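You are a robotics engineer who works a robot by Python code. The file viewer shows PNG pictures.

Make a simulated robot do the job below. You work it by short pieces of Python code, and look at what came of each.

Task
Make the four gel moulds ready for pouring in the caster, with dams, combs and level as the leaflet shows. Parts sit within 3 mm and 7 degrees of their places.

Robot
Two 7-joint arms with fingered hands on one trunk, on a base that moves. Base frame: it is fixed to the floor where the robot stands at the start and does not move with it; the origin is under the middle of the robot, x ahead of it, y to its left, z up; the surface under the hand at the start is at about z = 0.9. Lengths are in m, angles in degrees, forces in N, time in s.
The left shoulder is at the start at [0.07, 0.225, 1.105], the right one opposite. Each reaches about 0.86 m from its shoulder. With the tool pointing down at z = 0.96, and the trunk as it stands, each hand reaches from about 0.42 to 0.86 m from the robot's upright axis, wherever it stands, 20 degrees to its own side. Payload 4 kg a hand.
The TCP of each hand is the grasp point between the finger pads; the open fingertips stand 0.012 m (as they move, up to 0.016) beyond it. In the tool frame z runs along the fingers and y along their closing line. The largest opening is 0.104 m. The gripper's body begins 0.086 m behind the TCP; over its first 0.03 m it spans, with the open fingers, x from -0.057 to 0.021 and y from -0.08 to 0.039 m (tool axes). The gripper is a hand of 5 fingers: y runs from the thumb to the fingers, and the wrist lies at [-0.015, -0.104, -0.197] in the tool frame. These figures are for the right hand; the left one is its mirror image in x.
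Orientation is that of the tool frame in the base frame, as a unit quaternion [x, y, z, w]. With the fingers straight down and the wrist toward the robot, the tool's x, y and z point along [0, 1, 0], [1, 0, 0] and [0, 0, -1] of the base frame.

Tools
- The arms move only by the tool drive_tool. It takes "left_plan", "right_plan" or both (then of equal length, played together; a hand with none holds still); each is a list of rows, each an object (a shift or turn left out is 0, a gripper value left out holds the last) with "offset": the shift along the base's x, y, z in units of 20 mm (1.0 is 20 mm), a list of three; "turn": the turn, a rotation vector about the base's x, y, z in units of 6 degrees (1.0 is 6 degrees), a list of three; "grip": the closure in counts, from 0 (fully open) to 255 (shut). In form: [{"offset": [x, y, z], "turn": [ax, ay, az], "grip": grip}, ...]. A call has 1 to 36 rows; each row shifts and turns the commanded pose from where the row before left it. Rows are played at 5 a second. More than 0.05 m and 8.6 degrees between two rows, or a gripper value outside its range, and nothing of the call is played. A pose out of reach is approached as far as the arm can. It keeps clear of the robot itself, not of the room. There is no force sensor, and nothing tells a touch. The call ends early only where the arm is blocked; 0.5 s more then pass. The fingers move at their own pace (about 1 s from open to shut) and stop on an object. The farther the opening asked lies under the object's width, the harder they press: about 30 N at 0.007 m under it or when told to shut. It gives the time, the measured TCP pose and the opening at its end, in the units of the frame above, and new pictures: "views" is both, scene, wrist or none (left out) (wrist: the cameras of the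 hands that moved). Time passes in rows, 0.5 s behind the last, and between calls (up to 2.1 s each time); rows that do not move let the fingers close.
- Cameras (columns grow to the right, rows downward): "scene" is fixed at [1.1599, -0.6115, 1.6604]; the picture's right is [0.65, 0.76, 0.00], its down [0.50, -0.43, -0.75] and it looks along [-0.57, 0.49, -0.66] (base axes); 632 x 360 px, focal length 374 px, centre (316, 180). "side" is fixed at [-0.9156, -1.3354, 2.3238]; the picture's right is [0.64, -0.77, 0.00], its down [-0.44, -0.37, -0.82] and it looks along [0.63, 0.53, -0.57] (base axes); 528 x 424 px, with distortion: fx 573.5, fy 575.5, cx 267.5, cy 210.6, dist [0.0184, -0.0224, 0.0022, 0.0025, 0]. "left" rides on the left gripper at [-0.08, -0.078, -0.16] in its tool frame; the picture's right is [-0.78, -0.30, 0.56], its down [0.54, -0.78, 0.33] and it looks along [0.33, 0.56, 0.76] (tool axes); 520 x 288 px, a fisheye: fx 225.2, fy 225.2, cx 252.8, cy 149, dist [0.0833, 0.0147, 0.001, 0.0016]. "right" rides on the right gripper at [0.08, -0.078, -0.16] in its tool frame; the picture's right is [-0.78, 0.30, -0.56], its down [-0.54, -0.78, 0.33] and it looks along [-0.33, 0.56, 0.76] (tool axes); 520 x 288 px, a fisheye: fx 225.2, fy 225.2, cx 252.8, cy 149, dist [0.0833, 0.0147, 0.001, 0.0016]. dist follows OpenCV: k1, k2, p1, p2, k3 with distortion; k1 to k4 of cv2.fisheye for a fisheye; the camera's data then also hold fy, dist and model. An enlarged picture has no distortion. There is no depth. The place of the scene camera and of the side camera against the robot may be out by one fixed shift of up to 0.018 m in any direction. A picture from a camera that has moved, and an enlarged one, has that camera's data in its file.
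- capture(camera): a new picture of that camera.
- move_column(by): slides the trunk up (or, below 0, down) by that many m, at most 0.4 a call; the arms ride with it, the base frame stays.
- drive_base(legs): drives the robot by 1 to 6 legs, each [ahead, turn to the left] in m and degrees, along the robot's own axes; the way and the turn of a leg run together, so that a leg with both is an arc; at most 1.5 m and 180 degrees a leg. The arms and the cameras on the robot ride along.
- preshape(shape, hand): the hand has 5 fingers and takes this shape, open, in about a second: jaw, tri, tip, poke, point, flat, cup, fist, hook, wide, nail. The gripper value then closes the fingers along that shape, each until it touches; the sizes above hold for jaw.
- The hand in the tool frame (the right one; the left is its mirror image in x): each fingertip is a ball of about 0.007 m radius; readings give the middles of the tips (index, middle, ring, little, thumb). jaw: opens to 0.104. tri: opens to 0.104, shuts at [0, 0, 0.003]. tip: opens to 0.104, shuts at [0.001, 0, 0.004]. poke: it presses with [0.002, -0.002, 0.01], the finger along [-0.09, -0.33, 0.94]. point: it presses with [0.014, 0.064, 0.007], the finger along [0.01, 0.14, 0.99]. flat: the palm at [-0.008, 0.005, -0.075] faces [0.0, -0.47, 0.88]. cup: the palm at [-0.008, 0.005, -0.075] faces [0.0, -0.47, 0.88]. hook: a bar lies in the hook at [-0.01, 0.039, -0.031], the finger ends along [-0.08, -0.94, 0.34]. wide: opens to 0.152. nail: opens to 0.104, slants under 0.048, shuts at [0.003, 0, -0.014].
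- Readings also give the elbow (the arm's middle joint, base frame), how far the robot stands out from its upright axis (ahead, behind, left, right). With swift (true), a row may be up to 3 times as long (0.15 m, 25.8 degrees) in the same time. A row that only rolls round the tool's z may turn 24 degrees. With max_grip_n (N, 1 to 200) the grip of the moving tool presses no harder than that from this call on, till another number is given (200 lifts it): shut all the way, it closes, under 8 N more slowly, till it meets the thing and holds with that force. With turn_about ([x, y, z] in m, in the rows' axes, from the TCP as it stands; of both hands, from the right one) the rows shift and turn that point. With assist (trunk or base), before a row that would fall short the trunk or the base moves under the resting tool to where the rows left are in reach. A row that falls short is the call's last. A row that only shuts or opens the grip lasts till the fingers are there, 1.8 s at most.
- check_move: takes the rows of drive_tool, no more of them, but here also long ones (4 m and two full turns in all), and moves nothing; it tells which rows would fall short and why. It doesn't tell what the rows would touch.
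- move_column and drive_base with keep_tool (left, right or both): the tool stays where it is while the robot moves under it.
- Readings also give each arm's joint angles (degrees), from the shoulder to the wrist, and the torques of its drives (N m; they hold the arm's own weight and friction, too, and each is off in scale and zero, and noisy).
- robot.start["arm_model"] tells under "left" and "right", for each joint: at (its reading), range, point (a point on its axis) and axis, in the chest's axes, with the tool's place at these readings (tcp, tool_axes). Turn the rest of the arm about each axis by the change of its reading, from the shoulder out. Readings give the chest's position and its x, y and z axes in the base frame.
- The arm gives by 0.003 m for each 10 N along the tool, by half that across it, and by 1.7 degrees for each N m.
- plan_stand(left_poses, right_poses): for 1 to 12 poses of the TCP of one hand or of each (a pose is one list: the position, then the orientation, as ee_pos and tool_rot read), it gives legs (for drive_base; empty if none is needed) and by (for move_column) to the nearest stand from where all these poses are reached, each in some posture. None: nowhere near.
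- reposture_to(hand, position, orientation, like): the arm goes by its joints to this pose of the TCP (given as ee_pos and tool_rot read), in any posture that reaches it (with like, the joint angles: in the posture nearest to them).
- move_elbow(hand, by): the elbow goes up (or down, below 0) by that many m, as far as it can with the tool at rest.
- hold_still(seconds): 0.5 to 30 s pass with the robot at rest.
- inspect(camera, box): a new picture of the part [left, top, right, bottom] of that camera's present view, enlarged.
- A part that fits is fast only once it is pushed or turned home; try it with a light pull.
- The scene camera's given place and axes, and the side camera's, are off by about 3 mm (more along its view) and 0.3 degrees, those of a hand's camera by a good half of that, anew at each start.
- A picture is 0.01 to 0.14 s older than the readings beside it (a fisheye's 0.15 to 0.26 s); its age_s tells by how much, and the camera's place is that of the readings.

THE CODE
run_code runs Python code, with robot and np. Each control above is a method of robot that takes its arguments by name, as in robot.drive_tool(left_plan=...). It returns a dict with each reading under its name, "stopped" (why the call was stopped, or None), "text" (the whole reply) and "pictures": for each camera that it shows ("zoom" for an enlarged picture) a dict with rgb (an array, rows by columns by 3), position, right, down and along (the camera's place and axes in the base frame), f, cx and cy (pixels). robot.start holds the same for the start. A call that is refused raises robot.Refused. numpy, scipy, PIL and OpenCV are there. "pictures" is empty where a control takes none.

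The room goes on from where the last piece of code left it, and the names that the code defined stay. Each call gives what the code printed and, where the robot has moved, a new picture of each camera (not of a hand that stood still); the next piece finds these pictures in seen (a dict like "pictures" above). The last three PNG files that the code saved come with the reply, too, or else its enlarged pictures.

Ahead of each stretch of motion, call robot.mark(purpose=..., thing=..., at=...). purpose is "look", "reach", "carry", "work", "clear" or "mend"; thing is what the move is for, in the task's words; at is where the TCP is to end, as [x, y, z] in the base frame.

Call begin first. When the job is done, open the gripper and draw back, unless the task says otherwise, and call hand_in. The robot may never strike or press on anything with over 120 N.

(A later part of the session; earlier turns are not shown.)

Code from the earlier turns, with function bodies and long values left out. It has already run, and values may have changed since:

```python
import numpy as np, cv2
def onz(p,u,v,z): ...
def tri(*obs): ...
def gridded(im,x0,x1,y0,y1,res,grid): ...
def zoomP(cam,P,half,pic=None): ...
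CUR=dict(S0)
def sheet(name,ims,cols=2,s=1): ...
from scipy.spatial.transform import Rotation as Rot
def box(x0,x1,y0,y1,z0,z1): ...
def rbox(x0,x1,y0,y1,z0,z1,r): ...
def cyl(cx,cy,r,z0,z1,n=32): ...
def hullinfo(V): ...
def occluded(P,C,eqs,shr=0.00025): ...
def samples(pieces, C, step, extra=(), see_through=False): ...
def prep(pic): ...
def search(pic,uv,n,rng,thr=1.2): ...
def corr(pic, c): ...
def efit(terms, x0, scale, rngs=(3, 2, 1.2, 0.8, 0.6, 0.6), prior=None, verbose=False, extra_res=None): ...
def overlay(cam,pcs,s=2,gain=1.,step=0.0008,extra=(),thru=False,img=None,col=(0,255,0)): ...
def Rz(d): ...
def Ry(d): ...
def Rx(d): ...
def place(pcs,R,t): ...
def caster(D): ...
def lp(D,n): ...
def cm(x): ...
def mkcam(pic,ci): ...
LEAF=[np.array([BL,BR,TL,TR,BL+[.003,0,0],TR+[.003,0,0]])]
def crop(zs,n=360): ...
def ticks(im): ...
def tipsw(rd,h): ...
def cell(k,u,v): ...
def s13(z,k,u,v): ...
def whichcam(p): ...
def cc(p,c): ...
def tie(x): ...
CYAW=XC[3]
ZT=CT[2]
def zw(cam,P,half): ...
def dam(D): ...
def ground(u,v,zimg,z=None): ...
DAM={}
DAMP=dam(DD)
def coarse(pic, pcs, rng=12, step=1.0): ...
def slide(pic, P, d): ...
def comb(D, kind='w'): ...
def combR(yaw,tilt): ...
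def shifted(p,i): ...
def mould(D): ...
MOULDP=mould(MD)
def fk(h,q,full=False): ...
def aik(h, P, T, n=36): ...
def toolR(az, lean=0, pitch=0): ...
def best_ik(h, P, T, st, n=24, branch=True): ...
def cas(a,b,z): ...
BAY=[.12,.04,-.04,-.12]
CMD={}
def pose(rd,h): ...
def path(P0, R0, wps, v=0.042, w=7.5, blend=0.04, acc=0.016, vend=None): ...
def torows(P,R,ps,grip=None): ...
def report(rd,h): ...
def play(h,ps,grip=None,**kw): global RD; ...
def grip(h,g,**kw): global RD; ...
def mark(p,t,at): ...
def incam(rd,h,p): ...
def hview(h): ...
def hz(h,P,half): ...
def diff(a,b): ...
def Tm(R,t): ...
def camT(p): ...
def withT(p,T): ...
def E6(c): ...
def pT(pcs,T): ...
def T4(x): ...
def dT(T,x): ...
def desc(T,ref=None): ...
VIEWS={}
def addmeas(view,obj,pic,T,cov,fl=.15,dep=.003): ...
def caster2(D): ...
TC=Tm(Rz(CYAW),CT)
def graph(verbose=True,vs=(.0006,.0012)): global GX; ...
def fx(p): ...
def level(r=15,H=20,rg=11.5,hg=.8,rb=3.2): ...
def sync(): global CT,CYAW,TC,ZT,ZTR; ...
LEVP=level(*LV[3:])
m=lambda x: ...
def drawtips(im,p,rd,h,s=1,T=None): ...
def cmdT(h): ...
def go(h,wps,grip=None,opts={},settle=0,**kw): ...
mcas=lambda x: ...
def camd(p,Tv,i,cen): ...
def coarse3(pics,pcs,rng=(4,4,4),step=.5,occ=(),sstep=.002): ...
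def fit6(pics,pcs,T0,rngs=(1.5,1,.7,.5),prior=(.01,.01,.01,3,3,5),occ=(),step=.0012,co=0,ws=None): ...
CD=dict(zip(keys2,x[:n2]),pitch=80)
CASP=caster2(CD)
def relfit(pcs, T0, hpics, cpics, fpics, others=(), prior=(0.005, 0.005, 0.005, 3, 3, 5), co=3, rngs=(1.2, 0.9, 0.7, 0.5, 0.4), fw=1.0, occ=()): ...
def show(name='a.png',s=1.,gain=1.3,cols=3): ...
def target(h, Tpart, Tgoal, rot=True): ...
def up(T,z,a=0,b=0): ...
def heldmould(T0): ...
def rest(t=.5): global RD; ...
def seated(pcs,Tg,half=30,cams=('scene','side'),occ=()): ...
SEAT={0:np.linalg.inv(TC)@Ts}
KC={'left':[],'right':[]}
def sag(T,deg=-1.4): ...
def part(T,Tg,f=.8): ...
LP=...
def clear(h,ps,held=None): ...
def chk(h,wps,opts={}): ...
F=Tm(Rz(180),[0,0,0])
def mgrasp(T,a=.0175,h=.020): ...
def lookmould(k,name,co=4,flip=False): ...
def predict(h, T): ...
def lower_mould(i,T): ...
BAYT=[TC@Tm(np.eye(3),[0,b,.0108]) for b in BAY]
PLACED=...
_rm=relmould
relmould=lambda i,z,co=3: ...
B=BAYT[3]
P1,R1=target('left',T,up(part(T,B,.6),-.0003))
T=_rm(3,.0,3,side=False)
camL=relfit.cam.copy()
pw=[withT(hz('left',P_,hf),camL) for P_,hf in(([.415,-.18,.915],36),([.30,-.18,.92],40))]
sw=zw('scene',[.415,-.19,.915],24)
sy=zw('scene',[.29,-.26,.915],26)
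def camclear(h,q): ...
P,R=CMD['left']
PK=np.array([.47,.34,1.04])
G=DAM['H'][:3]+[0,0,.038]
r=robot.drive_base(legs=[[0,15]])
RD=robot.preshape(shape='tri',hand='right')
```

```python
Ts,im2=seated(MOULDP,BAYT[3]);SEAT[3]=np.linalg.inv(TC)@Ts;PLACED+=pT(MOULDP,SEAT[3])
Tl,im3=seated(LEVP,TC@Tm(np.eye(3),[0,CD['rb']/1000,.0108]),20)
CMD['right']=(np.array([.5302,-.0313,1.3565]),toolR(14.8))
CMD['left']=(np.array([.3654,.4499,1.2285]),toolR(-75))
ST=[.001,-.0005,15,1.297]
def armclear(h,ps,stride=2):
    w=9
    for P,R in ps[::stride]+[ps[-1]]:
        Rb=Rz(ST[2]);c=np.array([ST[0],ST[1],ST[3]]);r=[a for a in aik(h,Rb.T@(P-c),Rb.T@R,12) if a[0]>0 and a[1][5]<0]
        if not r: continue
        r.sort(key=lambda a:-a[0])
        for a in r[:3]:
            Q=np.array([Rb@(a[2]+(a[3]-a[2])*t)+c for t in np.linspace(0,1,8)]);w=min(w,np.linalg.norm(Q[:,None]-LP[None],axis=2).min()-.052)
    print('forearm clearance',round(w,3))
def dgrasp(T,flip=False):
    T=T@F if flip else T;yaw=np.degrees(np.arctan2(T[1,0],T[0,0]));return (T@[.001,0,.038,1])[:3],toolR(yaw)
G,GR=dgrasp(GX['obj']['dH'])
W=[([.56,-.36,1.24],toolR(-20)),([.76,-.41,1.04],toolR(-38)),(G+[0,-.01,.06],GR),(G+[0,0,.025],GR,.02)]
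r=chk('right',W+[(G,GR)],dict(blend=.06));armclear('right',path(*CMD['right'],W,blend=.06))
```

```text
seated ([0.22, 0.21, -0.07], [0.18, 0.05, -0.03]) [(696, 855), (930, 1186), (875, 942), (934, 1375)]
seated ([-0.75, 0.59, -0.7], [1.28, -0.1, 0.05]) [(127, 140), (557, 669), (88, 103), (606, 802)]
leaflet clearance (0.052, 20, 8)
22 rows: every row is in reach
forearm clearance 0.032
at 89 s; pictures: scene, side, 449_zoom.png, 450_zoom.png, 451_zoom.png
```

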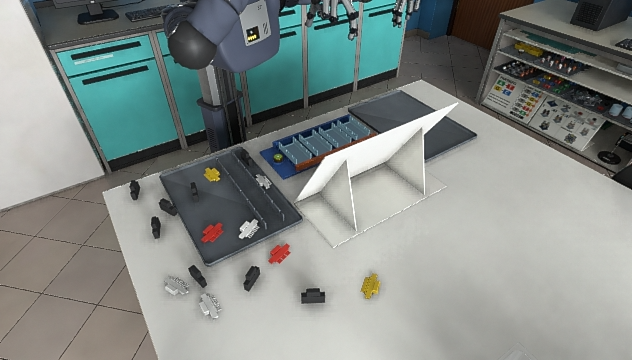

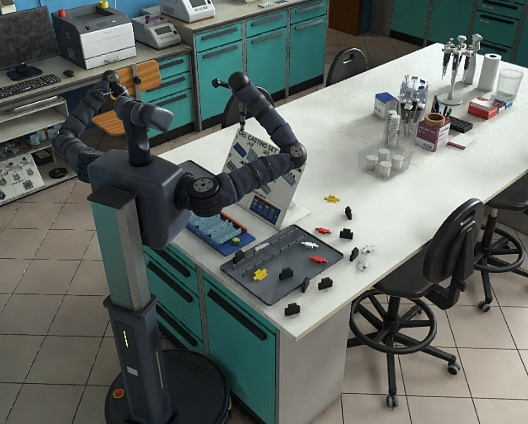

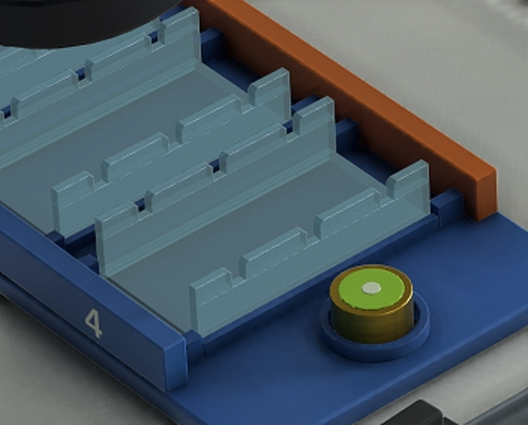

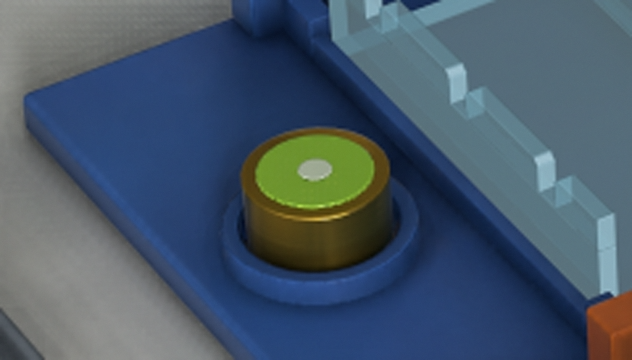

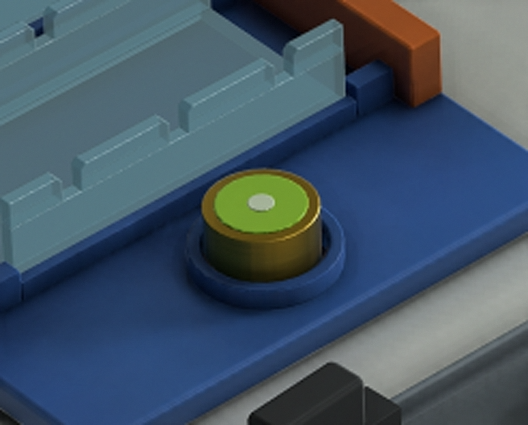

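```python
mark('reach','dam',G)
RD=go('right',W,grip={4:180},settle=3,opts=dict(blend=.06));print(RD['right_elbow'],np.round(np.array(RD['right_fingertips'])*1000,1).tolist())
def lookdam(k,name,flip=False,co=7):
    hview('right');VIEWS[name]=('right',camT(CUR['right']));f=F if flip else np.eye(4);T0=GX['obj']['d'+k]@f
    pics=[hz('right',(T0@[0,0,.022,1])[:3],48)]
    T,info,cov=fit6(pics,DAMP,T0,co=co,prior=(.01,.01,.01,.3,.3,5));print(k,desc(T),desc(T,T0),info);addmeas(name,'d'+k,pics[0],T@f,cov,dep=.008)
    return T,[drawtips(overlay(p,pT(DAMP,T),1.,1.5,step=.0015,col=(255,0,0)),p,RD,'right') for p in pics]
T,ims=lookdam('H','R1');ps=zw('scene',G,26)
sheet('a.png',ims+[drawtips(overlay(ps,pT(DAMP,GX['obj']['dH']),1,1.2,col=(255,0,0)),ps,RD,'right')],2)
```

```text
right t 94.3 stop None P [ 0.8122 -0.3259  0.9662] err [-1.9  0.2  1.1] [-0.21 -0.1   0.3 ] gap 0.0323 q [75.2, 41.1, -86.7, 40.5, 53.3, -57.6, 65.8] chest 1.2976
[0.4222, -0.3274, 1.2311] [[9.3, 21.8, 4.7], [-9.0, 23.2, 3.5], [-24.8, -7.2, -54.9], [-37.9, -9.0, -62.0], [-0.2, -22.7, 3.2]]
H ([812.43, -326.4, 901.21], [0.08, 0.08, -38.16]) ([-0.13, -1.21, -0.91], [0.08, 0.08, 0.03]) [(228, 294, 0.1)]
at 94 s; pictures: scene, right, side, a.png
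```

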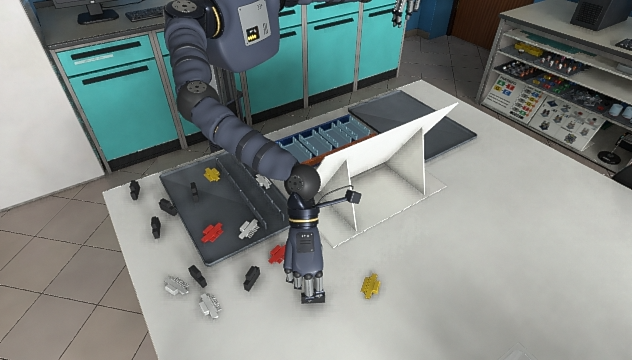

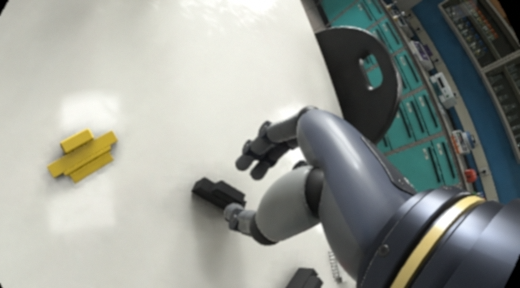

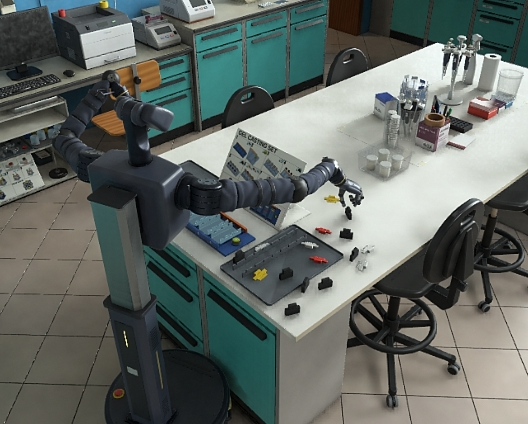

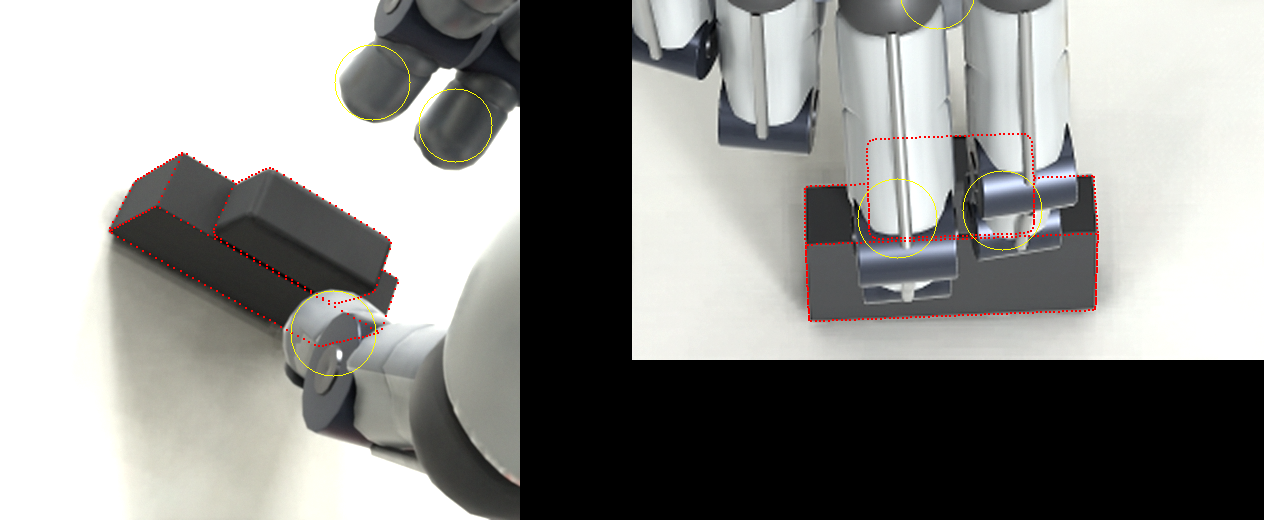

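```python
G,GR=dgrasp(T);G[2]=ZT+.0378;G[:2]+=[.001,0]
RD=go('right',[(G,GR,.01)]);grip('right',255,max_grip_n=12)
def helddam(T0):
    hview('right');pics=[hz('right',(T0@[0,0,.022,1])[:3],52)]
    T,info,cov=fit6(pics,DAMP,T0,co=4,prior=(.01,.01,.01,4,4,5),rngs=(2,1.5,1,.7,.5));print(desc(T),desc(T,T0),info,np.sqrt(np.diag(cov)))
    return T,[drawtips(overlay(p,pT(DAMP,T),1.,1.5,step=.0015,col=(255,0,0)),p,RD,'right') for p in pics]
T,ims=helddam(T);pd=zw('side',G,16)
sheet('a.png',ims+[overlay(pd,pT(DAMP,T),1,1.2,col=(255,0,0))],2)
```

```text
right t 95.3 stop None P [ 0.814  -0.3262  0.9403] err [-0.2  0.9  0.4] [-0.15  0.05  0.37] gap 0.0323 q [72.7, 38.4, -86.1, 35.4, 53.3, -54.4, 64.9] chest 1.2976
right t 97.2 stop None P [ 0.814  -0.3266  0.9405] err [-0.2  0.5  0.6] [-0.05  0.1   0.37] gap 0.0093 q [72.7, 38.5, -86.1, 35.5, 53.2, -54.4, 65.0] chest 1.2976
[[8.6, 10.3, 4.0], [-8.4, 10.1, 3.4], [-25.2, -6.9, -60.2], [-35.1, -8.1, -65.9], [1.3, -12.2, 3.6]]
([812.28, -326.38, 900.37], [0.29, 2.13, -38.98]) ([-0.13, -0.08, -0.83], [0.21, 2.04, -0.81]) [(193, 291, 0.08)] [0.2215 0.4099 0.8885 0.5485 0.36   0.4041]
at 97 s; pictures: scene, right, side, a.png
```

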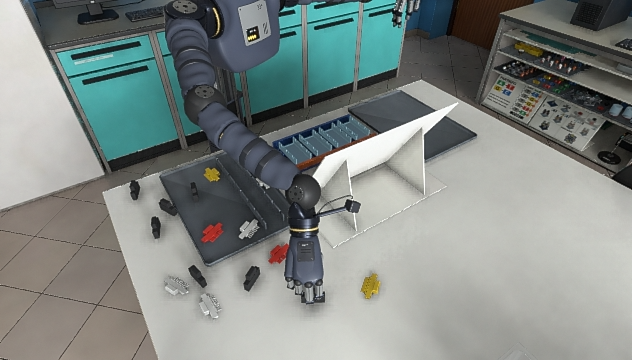

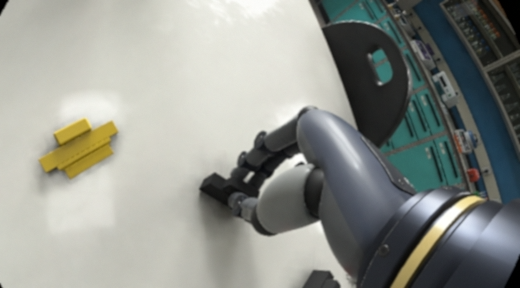

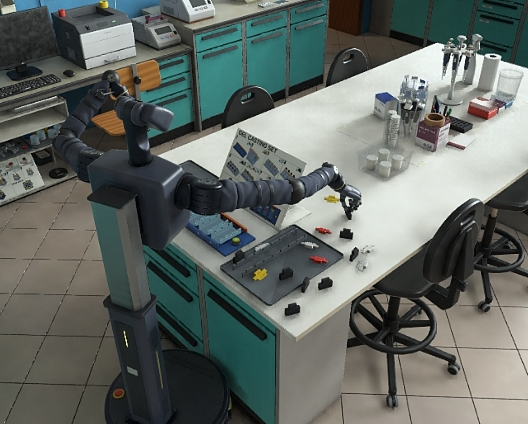

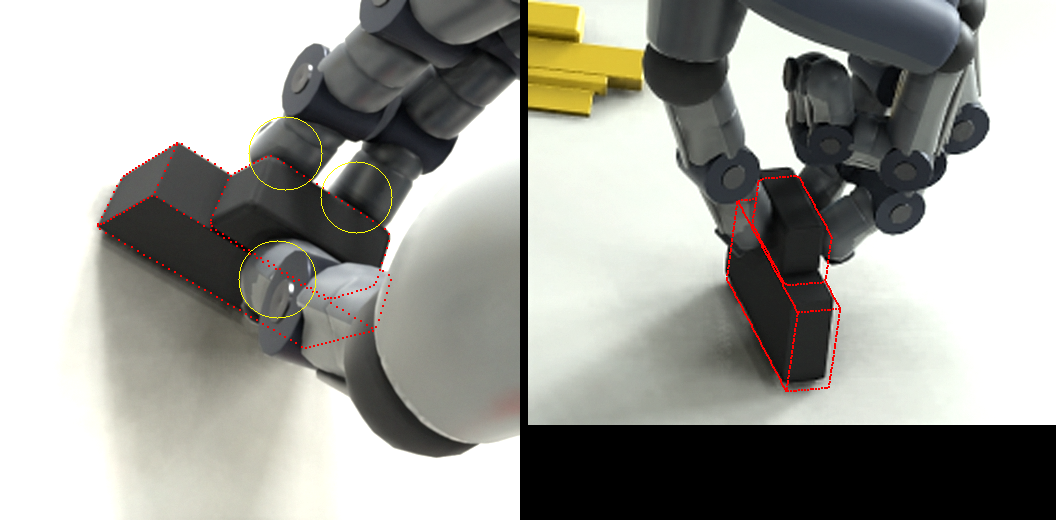

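```python
def slot(i,s):
    e=SEAT[i][0,3]+s*.0549;return TC@Tm(np.eye(3),[(e+s*.0679)/2,BAY[i],.0108])
T[2,3]=ZT;S=slot(0,1)
P,R=target('right',T,up(S,.032));mark('carry','dam',P-[0,0,.032])
W=[(G+[0,-.005,.055],GR,.03),([.74,-.42,1.04],toolR(-38)),([.50,-.36,1.04],toolR(-20)),([.42,-.10,1.04],toolR(-7)),(P+[-.01,-.01,.04],R),(P,R,.014)]
r=chk('right',W,dict(blend=.07));armclear('right',path(*CMD['right'],W,blend=.07))
```

```text
leaflet clearance (0.054, 0, 8)
28 rows: right hand would fall short: row 15, 16, 17 (row 15: joint 4 at its end (1 is at the shoulder); short by 0.033 m and 2.0 degrees; another posture of the arm reaches the last pose; with assist the robot looks for a place from which the rows are in reach)
forearm clearance 0.034
at 97 s; pictures: scene, side
```

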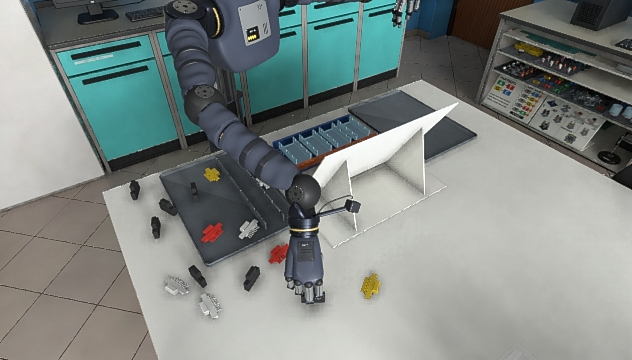

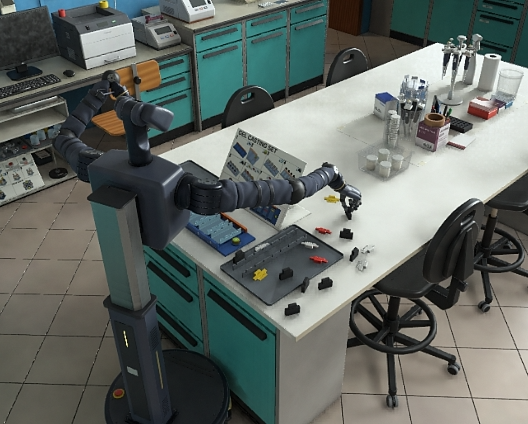

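```python
W=[(G+[0,-.005,.05],GR,.03),([.74,-.40,1.01],toolR(-38)),([.53,-.33,1.005],toolR(-15)),([.485,-.10,1.005],toolR(-7)),(P+[0,-.01,.025],R),(P,R,.012)]
r=chk('right',W,dict(blend=.07));armclear('right',path(*CMD['right'],W,blend=.07))
hview('left');VIEWS['LP1']=('left',camT(CUR['left']))
def parkcam():
    global LPT
    hview('left');pics=[hz('left',cas(a,b,.02),22) for a,b in((.0,.12),(0,.0),(0,-.14))]
    T,info,cov=fit6(pics,CASP+PLACED,TC,step=.002,co=4,prior=(.005,.005,.005,.3,.3,.3));print('parked cam',desc(T,TC),info);LPT=TC@np.linalg.inv(T)@camT(pics[0])
    return [withT(p,LPT) for p in pics]
def lz(P,half): return withT(zoomP('left',P,half,pic=withT(CUR['left'],LPT)),LPT)
pp=parkcam();sheet('a.png',[overlay(p,pT(CASP+PLACED,TC),1,1.3,step=.002,col=(255,60,60)) for p in pp],3)
```

```text
leaflet clearance (0.048, 12, 1)
25 rows: every row is in reach
forearm clearance 0.034
parked cam ([-0.72, 0.68, 1.55], [0.02, -0.08, 0.01]) [(1086, 1418, 0.16), (1631, 2029, 0.15), (1098, 1561, 0.2)]
at 97 s; pictures: scene, side, a.png
```

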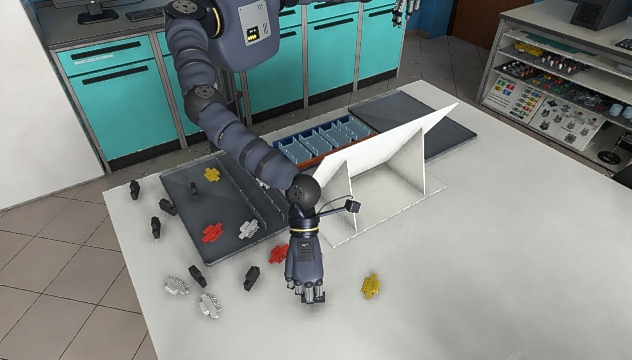

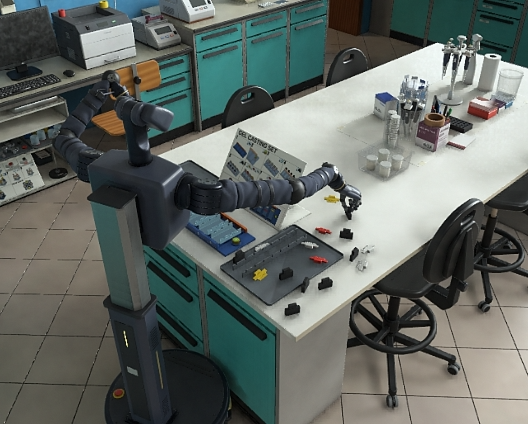

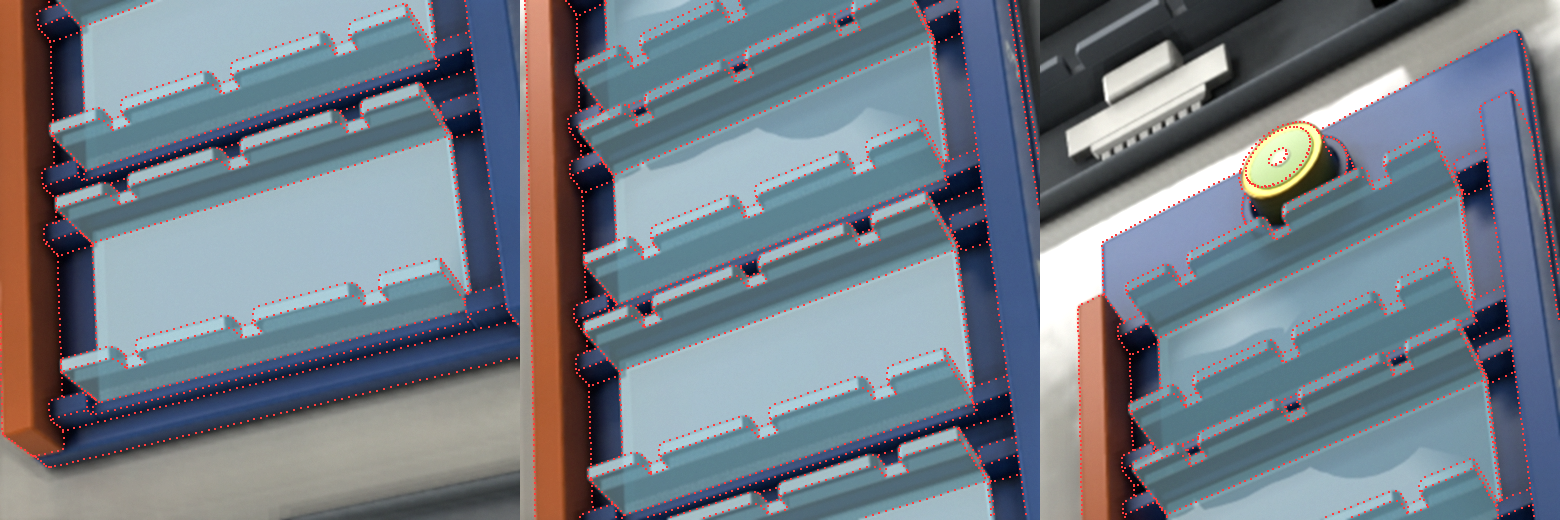

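```python
src=r'''
def reg2(p,W,occ=(),rng=3):
    d=coarse3([p],W,(rng,rng,0),step=.4,occ=occ)
    q=dict(p);q['position']=p['position']-d;return q
def relpart(h,pcs,T0,cen,cpts,co=3,cams=('scene','left','side'),half=52,prior=(.005,.005,.005,4,4,4),name='a.png',s=.8,inhand=True):
    hview(h);stat=CASP+PLACED;W=pT(stat,TC)
    hp=[hz(h,cen,half)];cp=hp+[hz(h,P,hf) for P,hf in cpts]
    Tc,info,cov=fit6(cp,stat,TC,step=.002,co=4,occ=pT(pcs,T0),prior=(.005,.005,.005,.3,.3,.3),rngs=(1.2,.8,.5))
    D=TC@np.linalg.inv(Tc);Tv=D@camT(hp[0]);relfit.cas=(Tc,cov);fp=[]
    for c in cams:
        if c=='left':
            hview('left');fp.append(reg2(lz(cen,17),W,pT(pcs,T0)))
        else: fp.append(zw(c,cen,24 if c=='scene' else 18))
    T1=T0.copy();T1[:3,3]+=coarse3([withT(hp[0],Tv)]+fp,pT(pcs,T1),(co,)*3,sstep=.001,occ=W+LEAF,step=.5)
    mp=lambda x:pT(pcs,dT(T1,x));ms=lambda x:W;O=pT(pcs,T1)
    terms=[dict(pic=hp[0],model=mp,cam=camd(hp[0],Tv,6,T1[:3,3]),step=.0007,occ=W)]
    terms+=[dict(pic=p,model=ms,cam=camd(p,Tv,6,T1[:3,3]),step=.0015,occ=O) for p in cp];n=12
    for p in fp:
        terms+=[dict(pic=p,model=mp,cam=shifted(p,n),step=.0008,occ=W+LEAF),dict(pic=p,model=ms,cam=shifted(p,n),step=.002,occ=O+LEAF)];n+=2
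    x,info=efit(terms,np.zeros(n),([.001]*3+[1]*3)*2+[.001]*(n-12),rngs=(1.5,1.1,.8,.6,.45),prior=list(prior)+[.003]*3+[.2]*3+[.0005]*(n-12))
    T=dT(T1,x);relfit.cam=camT(terms[0]['cam'](x));k=1+len(cp)
    relfit.pics=[terms[0]['cam'](x)]+[t['cam'](x) for t in terms[k::2]];relfit.all=pT(pcs,T)+W
    print('cam off',desc(Tc,TC)[0],'part inliers',[(a,b) for a,b,c in [info[0]]+info[k::2]],'static',sum(i[0] for i in info[1:k]),'sd',np.round(efit.sd[:6]*[1e3,1e3,1e3,1,1,1],2))
    ims=[overlay(p,relfit.all,1,1.4,step=.0015,extra=LEAF,col=(255,60,60)) for p in relfit.pics]
    ims=[i[(i.shape[0]-360)//2:(i.shape[0]+360)//2,max(0,(i.shape[1]-440)//2):(i.shape[1]+440)//2] for i in ims]
    sheet(name,ims,4,s);return T
def reldam(i,s,z,co=3,T0=None,**kw):
    S=slot(i,s);T0=up(S,z) if T0 is None else T0
    T=relpart('right',DAMP,T0,(T0@[0,0,.015,1])[:3],[((S@[-s*.0,.065,.005,1])[:3],45),((S@[-s*.075,.02,.015,1])[:3],55)],co=co,**kw)
    print('in slot',desc(T,S));return T
'''
open('lib9.py','w').write(src);exec(src)
RD=go('right',W,settle=3,opts=dict(blend=.07))
T=reldam(0,1,.032,5);KC['right'].append(np.linalg.inv(cmdT('right'))@relfit.cam);print(desc(KC['right'][-1]))
```

```text
right t 103.0 stop None P [0.4638 0.2021 0.9828] err [-2.2  2.2  0. ] [0.11 0.15 0.26] gap 0.0075 q [71.7, 0.8, -92.5, 92.1, 35.2, -103.0, 109.6] chest 1.2972
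cam off [-0.44, 1.95, -1.83] part inliers [(295, 493), (212, 429), (228, 428), (44, 424)] static 1563 sd [0.09 0.11 0.08 0.2  0.2  0.17]
in slot ([-0.8, 0.58, 32.58], [-0.49, -2.24, 1.49])
([76.7, -79.03, -162.87], [23.47, 33.68, 158.85])
at 103 s; pictures: scene, right, side, a.png
```

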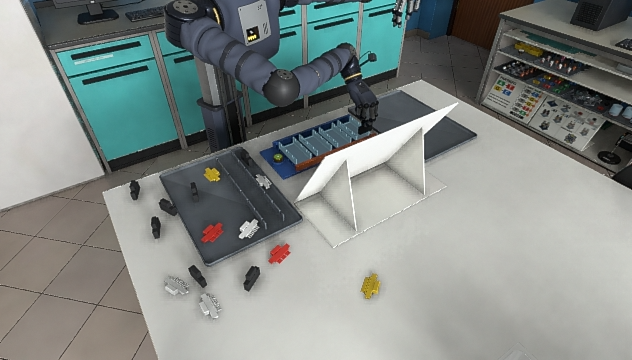

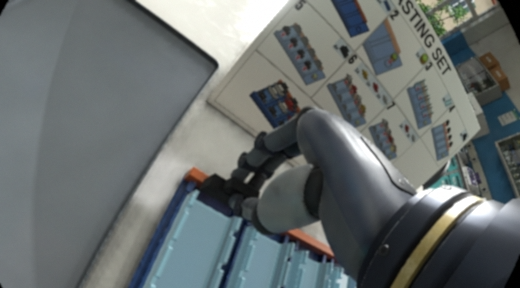

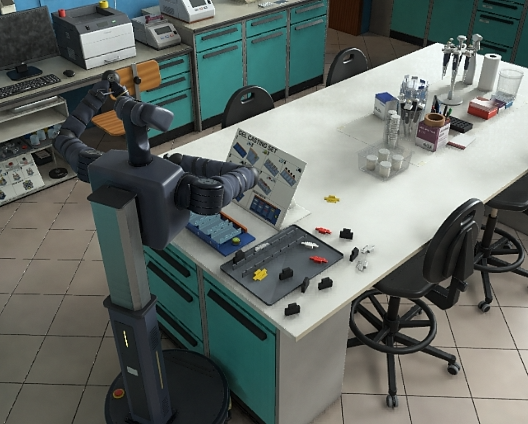

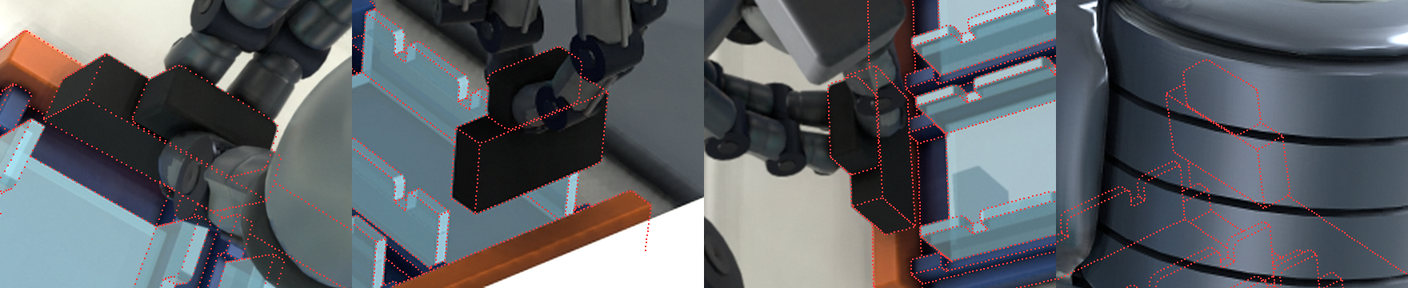

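```python
def err(T,S):
    D=np.linalg.inv(S)@T;return D[:3,3]*1000,Rot.from_matrix(D[:3,:3]).as_euler('xyz',degrees=True)
def dam_stage1(i,s,T):
    S=slot(i,s)
    P1,R=target('right',T,up(S,.0295,a=s*.0009));P2,R=target('right',T,up(S,.0215,a=s*.0008))
    go('right',[(P1,R,.004),(P2,R,.004)],settle=3,opts=dict(blend=0))
    return reldam(i,s,.0215,cams=('scene','left'))
def dam_stage2(i,s,T):
    S=slot(i,s)
    P1,R=target('right',T,up(S,.0205,a=-s*.0002));P2,R=target('right',T,up(S,.011,a=-s*.0002))
    go('right',[(P1,R,.002),(P2,R,.004)],settle=3,opts=dict(blend=0))
    return reldam(i,s,.011,cams=('scene','left'))
def dam_stage3(i,s,T):
    S=slot(i,s);Tg=part(T,S,.75)
    P1,R=target('right',T,up(Tg,.0102));P2,R=target('right',T,up(Tg,-.0006))
    go('right',[(P1,R,.002),(P2,R,.003)],settle=3,opts=dict(blend=0))
    return reldam(i,s,0,4,cams=('scene','left'))
T=dam_stage1(0,1,T);d,e=err(T,slot(0,1))
if abs(d[2]-21.5)<2 and np.abs(e).max()<2: T=dam_stage2(0,1,T)
```

```text
right t 104.9 stop None P [0.4688 0.2    0.9723] err [-0.1  1.4  0.7] [-0.   -0.11  0.04] gap 0.0076 q [70.4, 1.4, -91.7, 90.4, 35.6, -101.6, 109.6] chest 1.2972
cam off [0.35, 0.85, -0.21] part inliers [(232, 492), (207, 430), (218, 429)] static 1496 sd [0.1  0.12 0.1  0.24 0.24 0.18]
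in slot ([1.68, 0.68, 22.47], [0.74, 0.49, 1.0])
right t 106.8 stop None P [0.4666 0.1994 0.9589] err [-0.1  0.7 -1.3] [0.06 0.26 0.14] gap 0.0076 q [69.2, 0.5, -92.4, 88.8, 34.8, -101.7, 110.2] chest 1.2972
cam off [-0.38, 1.37, -2.22] part inliers [(263, 460), (126, 333), (210, 394)] static 1320 sd [0.11 0.16 0.13 0.31 0.23 0.19]
in slot ([-0.35, 0.73, 10.02], [1.33, 0.96, 0.59])
at 107 s; pictures: scene, right, side, a.png
```

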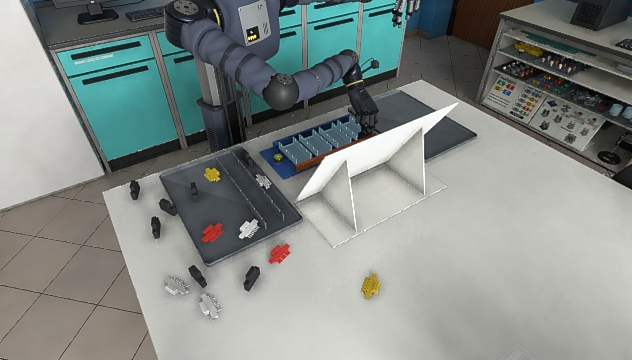

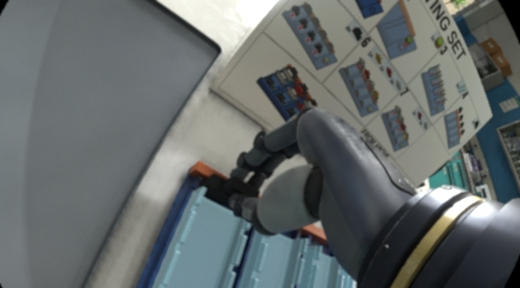

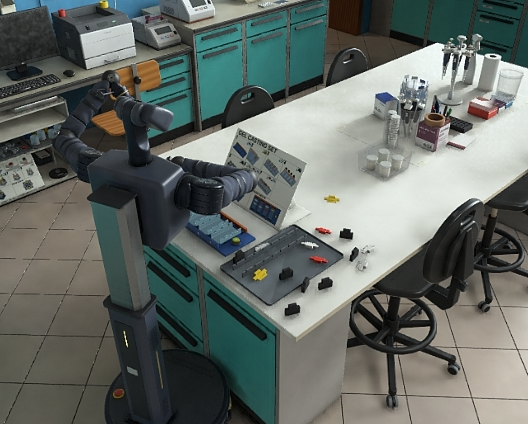

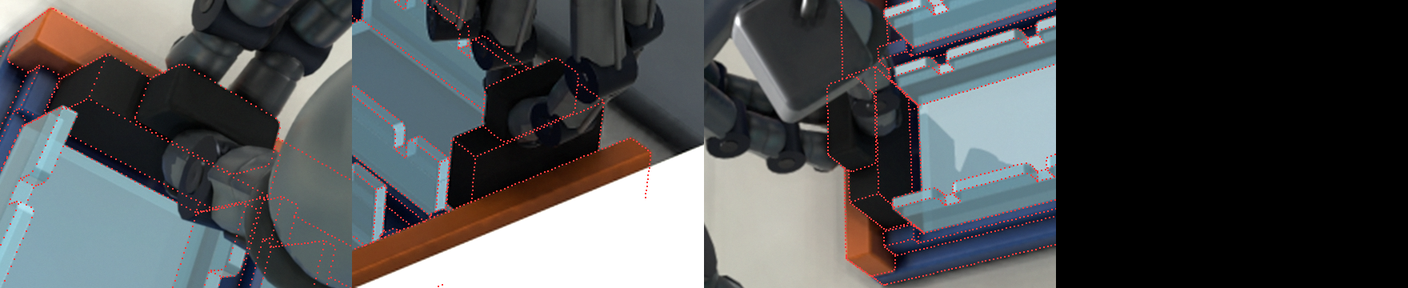

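```python
T=dam_stage3(0,1,T)
```

```text
right t 109.1 stop None P [0.4669 0.1988 0.9499] err [0.4 0.  0.3] [0.03 0.21 0.  ] gap 0.008 q [69.0, -0.8, -94.2, 86.9, 34.5, -101.6, 110.9] chest 1.2977
cam off [-1.34, -0.04, -0.99] part inliers [(227, 448), (127, 303), (163, 374)] static 1149 sd [0.12 0.2  0.13 0.36 0.25 0.19]
in slot ([-0.09, 0.84, 1.47], [0.27, 0.05, -1.34])
at 109 s; pictures: scene, right, side, a.png
```

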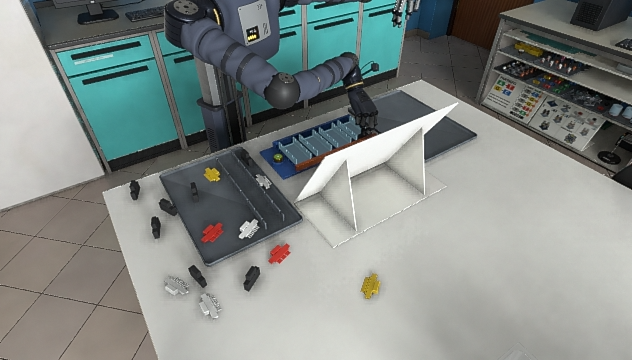

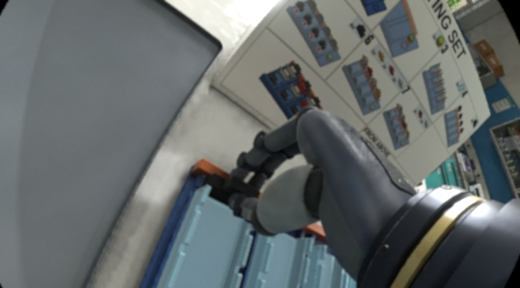

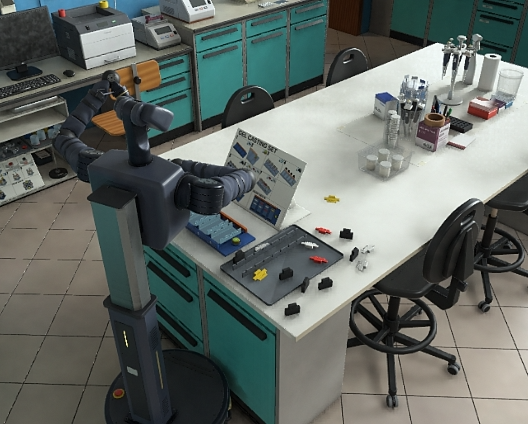

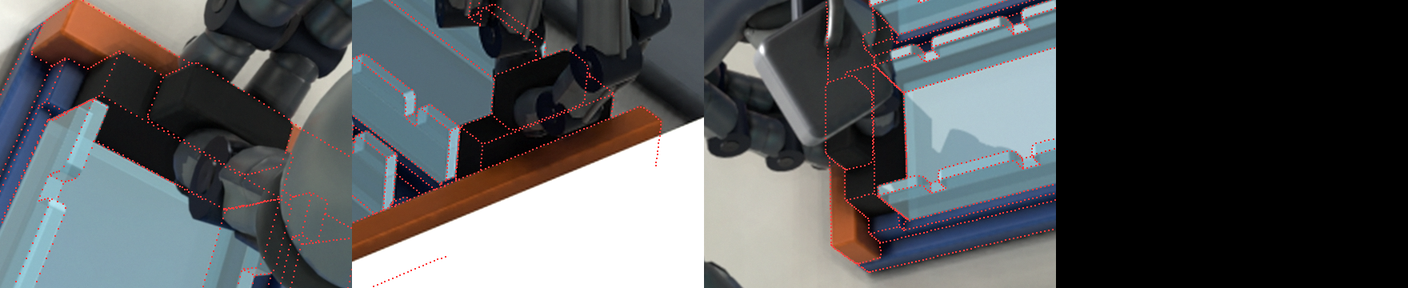

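```python
def seated(pcs,Tg,cams=('scene','left'),zc=.025):
    W=pT(CASP+PLACED,TC);cen=(Tg@[0,0,zc,1])[:3];fp=[]
    for c in cams:
        if c=='left': hview('left');fp.append(reg2(lz(cen,17),W,pT(pcs,Tg)))
        else: fp.append(zw(c,cen,24 if c=='scene' else 18))
    T1=Tg.copy();T1[:3,3]+=coarse3(fp,pT(pcs,T1),(2,2,4),sstep=.001,occ=W+LEAF)
    mp=lambda x:pT(pcs,dT(T1,x));ms=lambda x:W;terms=[];n=6
    for p in fp:
        terms+=[dict(pic=p,model=mp,cam=shifted(p,n),step=.0008,occ=W+LEAF),dict(pic=p,model=ms,cam=shifted(p,n),step=.002,occ=pT(pcs,T1)+LEAF)];n+=2
    x,info=efit(terms,np.zeros(n),[.001]*3+[1]*3+[.001]*(n-6),rngs=(1.5,1,.7,.5),prior=[.003]*3+[3]*3+[.0005]*(n-6))
    T=dT(T1,x);print('seated',desc(T,Tg),[(a,b) for a,b,c in info[::2]])
    return T,[overlay(t['cam'](x),pT(pcs,T),1,1.3,step=.0015,extra=W+LEAF,col=(255,60,60)) for t in terms[::2]]
P,R=CMD['right'];G,GR=dgrasp(GX['obj']['dG'],True)
W=[(P+[0,0,.05],R,.025),([.485,-.10,1.005],toolR(0)),([.55,-.36,1.005],toolR(15)),(G+[0,0,.06],GR),(G+[0,0,.025],GR,.02)]
r=chk('right',W+[(G,GR)],dict(blend=.06));armclear('right',path(*CMD['right'],W,blend=.06))
```

```text
leaflet clearance (0.041, 11, 1)
23 rows: every row is in reach
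forearm clearance 0.191
at 109 s; pictures: scene, side
```

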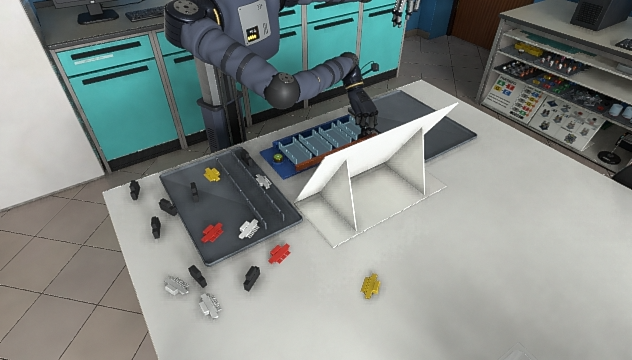

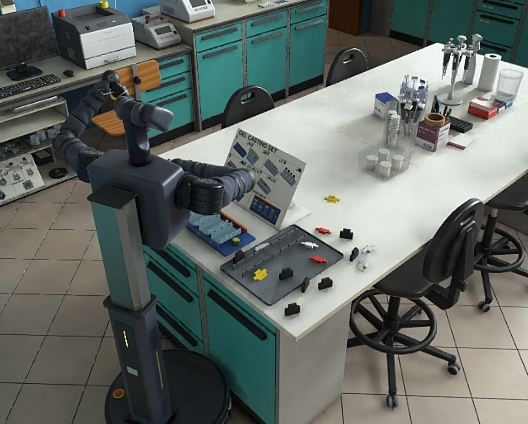

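```python
mark('clear','dam',P+[0,0,.05]);grip('right',184);mark('reach','dam',G)
RD=go('right',W,settle=3,opts=dict(blend=.06))
T,ims=lookdam('G','R2',True,5)
Ts,im2=seated(DAMP,slot(0,1));sheet('a.png',ims+im2,3,.7)
DSEAT={(0,1):np.linalg.inv(TC)@Ts};PLACED+=pT(DAMP,DSEAT[(0,1)])
```

```text
right t 110.6 stop None P [0.4659 0.1999 0.9492] err [-0.6  1.1 -0.4] [0.03 0.21 0.  ] gap 0.0289 q [68.9, -0.8, -94.2, 86.8, 34.5, -101.6, 110.9] chest 1.2976
[[9.4, 21.1, 4.2], [-9.1, 22.0, 4.1], [-25.1, -6.4, -58.3], [-36.3, -9.1, -63.5], [0.0, -22.6, 3.2]]
right t 115.8 stop None P [ 0.6829 -0.4005  0.9654] err [-1.6 -0.2  0.3] [ 0.    0.   -0.14] gap 0.0292 q [70.6, 74.8, -89.8, 67.2, 111.9, -37.1, -31.2] chest 1.2968
G ([684.08, -402.26, 900.48], [0.11, 0.03, 26.07]) ([-0.2, -1.56, -1.64], [0.11, 0.03, -0.22]) [(222, 294, 0.07)]
seated ([0.54, 0.34, 0.91], [-0.31, -1.17, -0.91]) [(223, 300), (271, 386)]
at 116 s; pictures: scene, right, side, a.png
```

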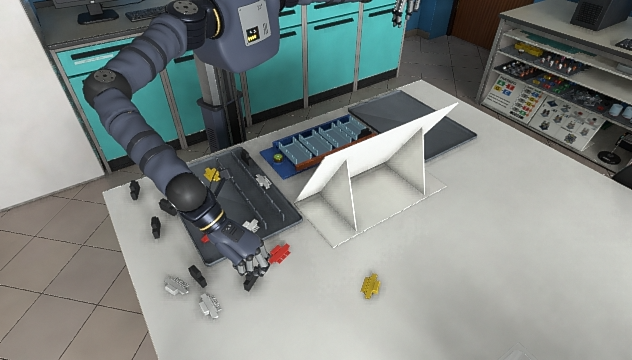

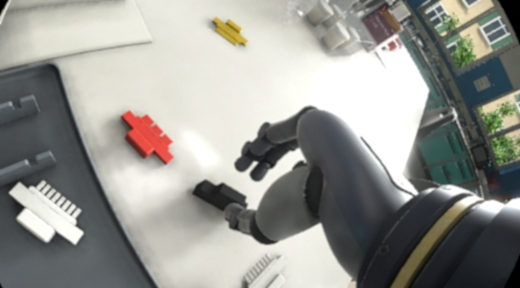

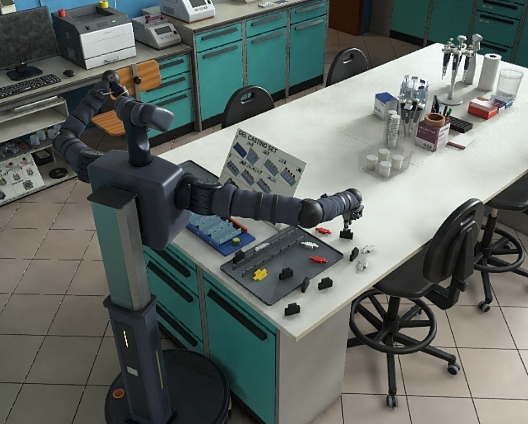

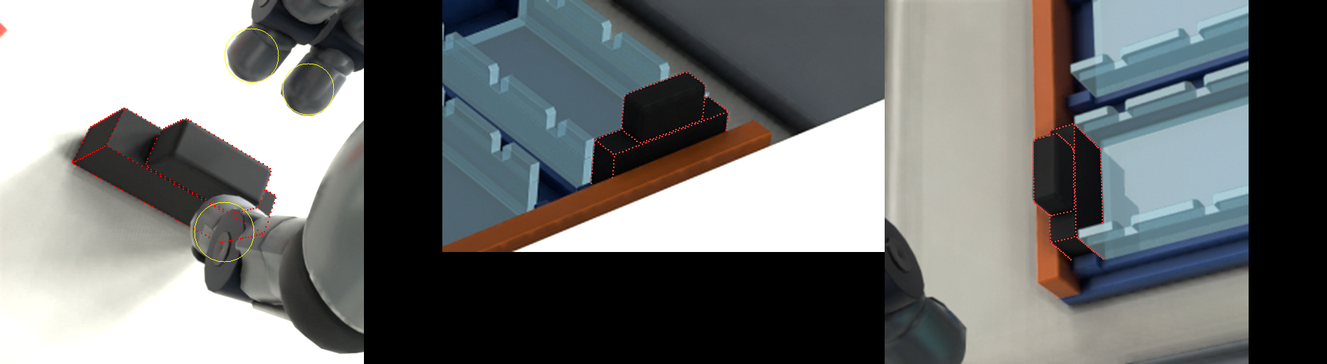

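```python
def pickdam(T,zf):
    global G,GR
    G,GR=dgrasp(T);G[2]=zf+.0378;G[:2]+=[.001,0]
    go('right',[(G,GR,.01)]);grip('right',255,max_grip_n=12)
    T,ims=helddam(T);sheet('b.png',ims,1,.6)
    Tp=predict('right',T)
    # the lean on the table springs back once lifted
    e=Rot.from_matrix(Tp[:3,:3]).as_euler('xyz',degrees=True);piv=(Tp@[0,0,.034,1])[:3];Rn=Rz(e[2])
    Tp=Tm(Rn,piv-[0,0,.034]);Tp[2,3]=(Tp[2,3]+zf+.0006)/2;print('predicted',desc(Tp,cmdT('right')))
    return Tp
def carrydam(Tp,i,s,via,dry=False,blend=.06):
    S=slot(i,s);P,R=target('right',Tp,up(S,.032,a=s*.0008));W=[(G+[0,0,.055],GR,.03)]+via+[(P+[0,-.008,.025],R),(P,R,.012)]
    r=chk('right',W,dict(blend=blend))
    if dry or 'every row' not in r['text']: return None
    mark('carry','dam',P-[0,0,.032]);go('right',W,settle=3,opts=dict(blend=blend))
    T=reldam(i,s,.032,5,cams=('scene','left'));KC['right'].append(np.linalg.inv(cmdT('right'))@relfit.cam);return T
Tp=pickdam(T,ZT)
if RD['right_finger_gap']>.005: T=carrydam(Tp,1,1,[([.55,-.36,1.005],toolR(15)),([.485,-.10,1.005],toolR(0))])
```

```text
right t 116.8 stop None P [ 0.6854 -0.4012  0.9407] err [-0.6  0.7  0.8] [0.16 0.04 0.33] gap 0.0292 q [67.2, 72.7, -89.0, 64.2, 114.9, -35.0, -34.6] chest 1.2968
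right t 118.1 stop None P [ 0.6849 -0.4005  0.9402] err [-1.1  1.4  0.3] [0.16 0.04 0.08] gap 0.0083 q [67.1, 72.8, -89.0, 64.2, 114.9, -35.0, -34.7] chest 1.2968
[[9.1, 9.1, 4.7], [-7.7, 8.6, 4.1], [-25.4, -7.0, -57.3], [-35.3, -8.1, -64.1], [-0.4, -13.0, 4.1]]
([683.32, -401.81, 899.44], [0.6, -0.85, 26.75]) ([-0.48, 0.74, -1.03], [0.5, -0.87, 0.68]) [(197, 293, 0.09)] [0.4036 0.2025 0.8962 0.4393 0.4282 0.4189]
predicted ([-0.06, -3.61, 38.63], [180.0, 0.0, 89.4])
leaflet clearance (0.042, 9, 1)
20 rows: every row is in reach
right t 122.9 stop None P [0.4602 0.1198 0.9849] err [0.1 0.6 1.3] [ 0.17  0.15 -0.04] gap 0.0081 q [71.9, 14.4, -92.5, 108.2, 37.7, -104.9, 113.0] chest 1.297
cam off [-0.86, -0.18, -2.08] part inliers [(303, 492), (278, 431), (240, 422)] static 2260 sd [0.08 0.1  0.08 0.21 0.2  0.17]
in slot ([1.4, 2.3, 35.31], [1.18, 1.75, -0.81])
at 123 s; pictures: scene, right, side, b.png, a.png
```

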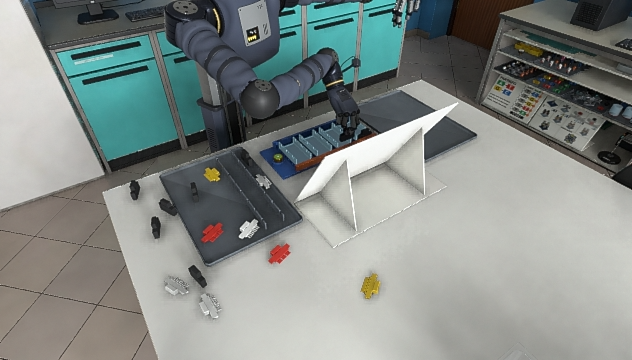

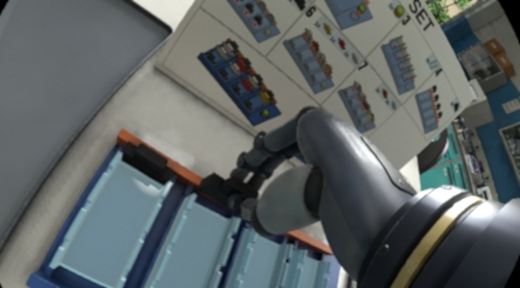

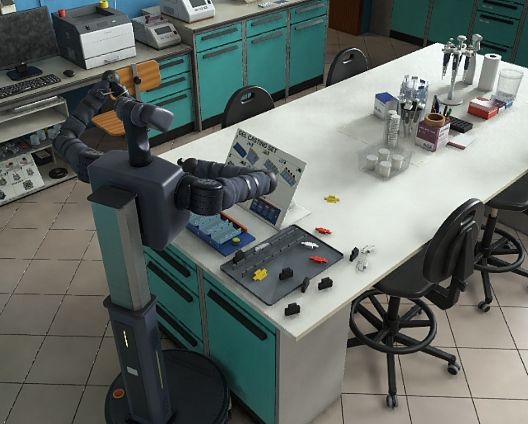

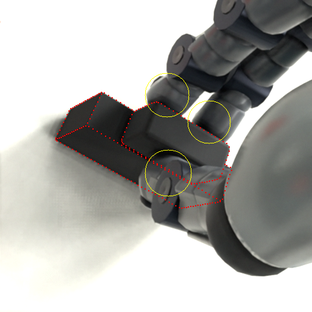

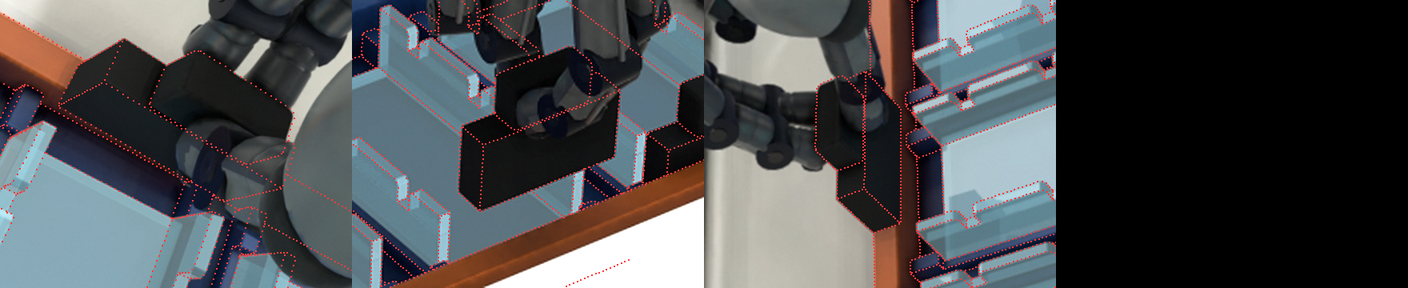

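```python
def insertdam(i,s,T):
    S=slot(i,s)
    T=dam_stage1(i,s,T);d,e=err(T,S)
    if abs(d[2]-21.5)>2.2 or np.abs(e).max()>2.5: print('HALT 1');return T,False
    T=dam_stage2(i,s,T);d,e=err(T,S)
    if abs(d[2]-11)>2.2 or np.abs(e).max()>2.5 or abs(d[1])>2: print('HALT 2');return T,False
    T=dam_stage3(i,s,T);d,e=err(T,S)
    ok=d[2]<2.2 and np.abs(e).max()<2.5
    if not ok: print('HALT 3')
    return T,ok
T,ok=insertdam(1,1,T)
```

```text
right t 124.8 stop None P [0.458  0.1191 0.9692] err [-0.3  1.2 -0.7] [-0.09  0.14  0.35] gap 0.0078 q [70.9, 13.6, -94.9, 107.6, 34.9, -104.8, 113.1] chest 1.297
cam off [-1.76, 0.28, -1.25] part inliers [(287, 478), (286, 430), (230, 406)] static 1983 sd [0.1  0.11 0.08 0.22 0.21 0.18]
in slot ([-0.13, 0.69, 19.98], [0.97, 1.09, -0.13])
right t 126.9 stop None P [0.457  0.118  0.9604] err [-0.5  0.1 -0.6] [-0.11 -0.05  0.13] gap 0.0076 q [70.2, 12.7, -96.5, 106.8, 33.2, -105.4, 113.6] chest 1.297
cam off [-0.14, 0.59, -0.86] part inliers [(297, 459), (148, 339), (213, 388)] static 1900 sd [0.12 0.16 0.11 0.3  0.25 0.2 ]
in slot ([0.18, -0.28, 11.18], [1.04, -0.31, 0.31])
right t 128.8 stop None P [0.4576 0.1189 0.9511] err [0.  0.3 1.9] [0.1  0.05 0.01] gap 0.0076 q [69.8, 12.0, -97.6, 104.9, 33.3, -104.3, 113.8] chest 1.2981
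cam off [-1.91, 0.33, -1.23] part inliers [(253, 410), (174, 299), (171, 371)] static 1655 sd [0.1  0.16 0.1  0.27 0.21 0.19]
in slot ([0.73, -0.02, 0.95], [-0.7, -1.01, -0.05])
at 129 s; pictures: scene, right, side, a.png
```

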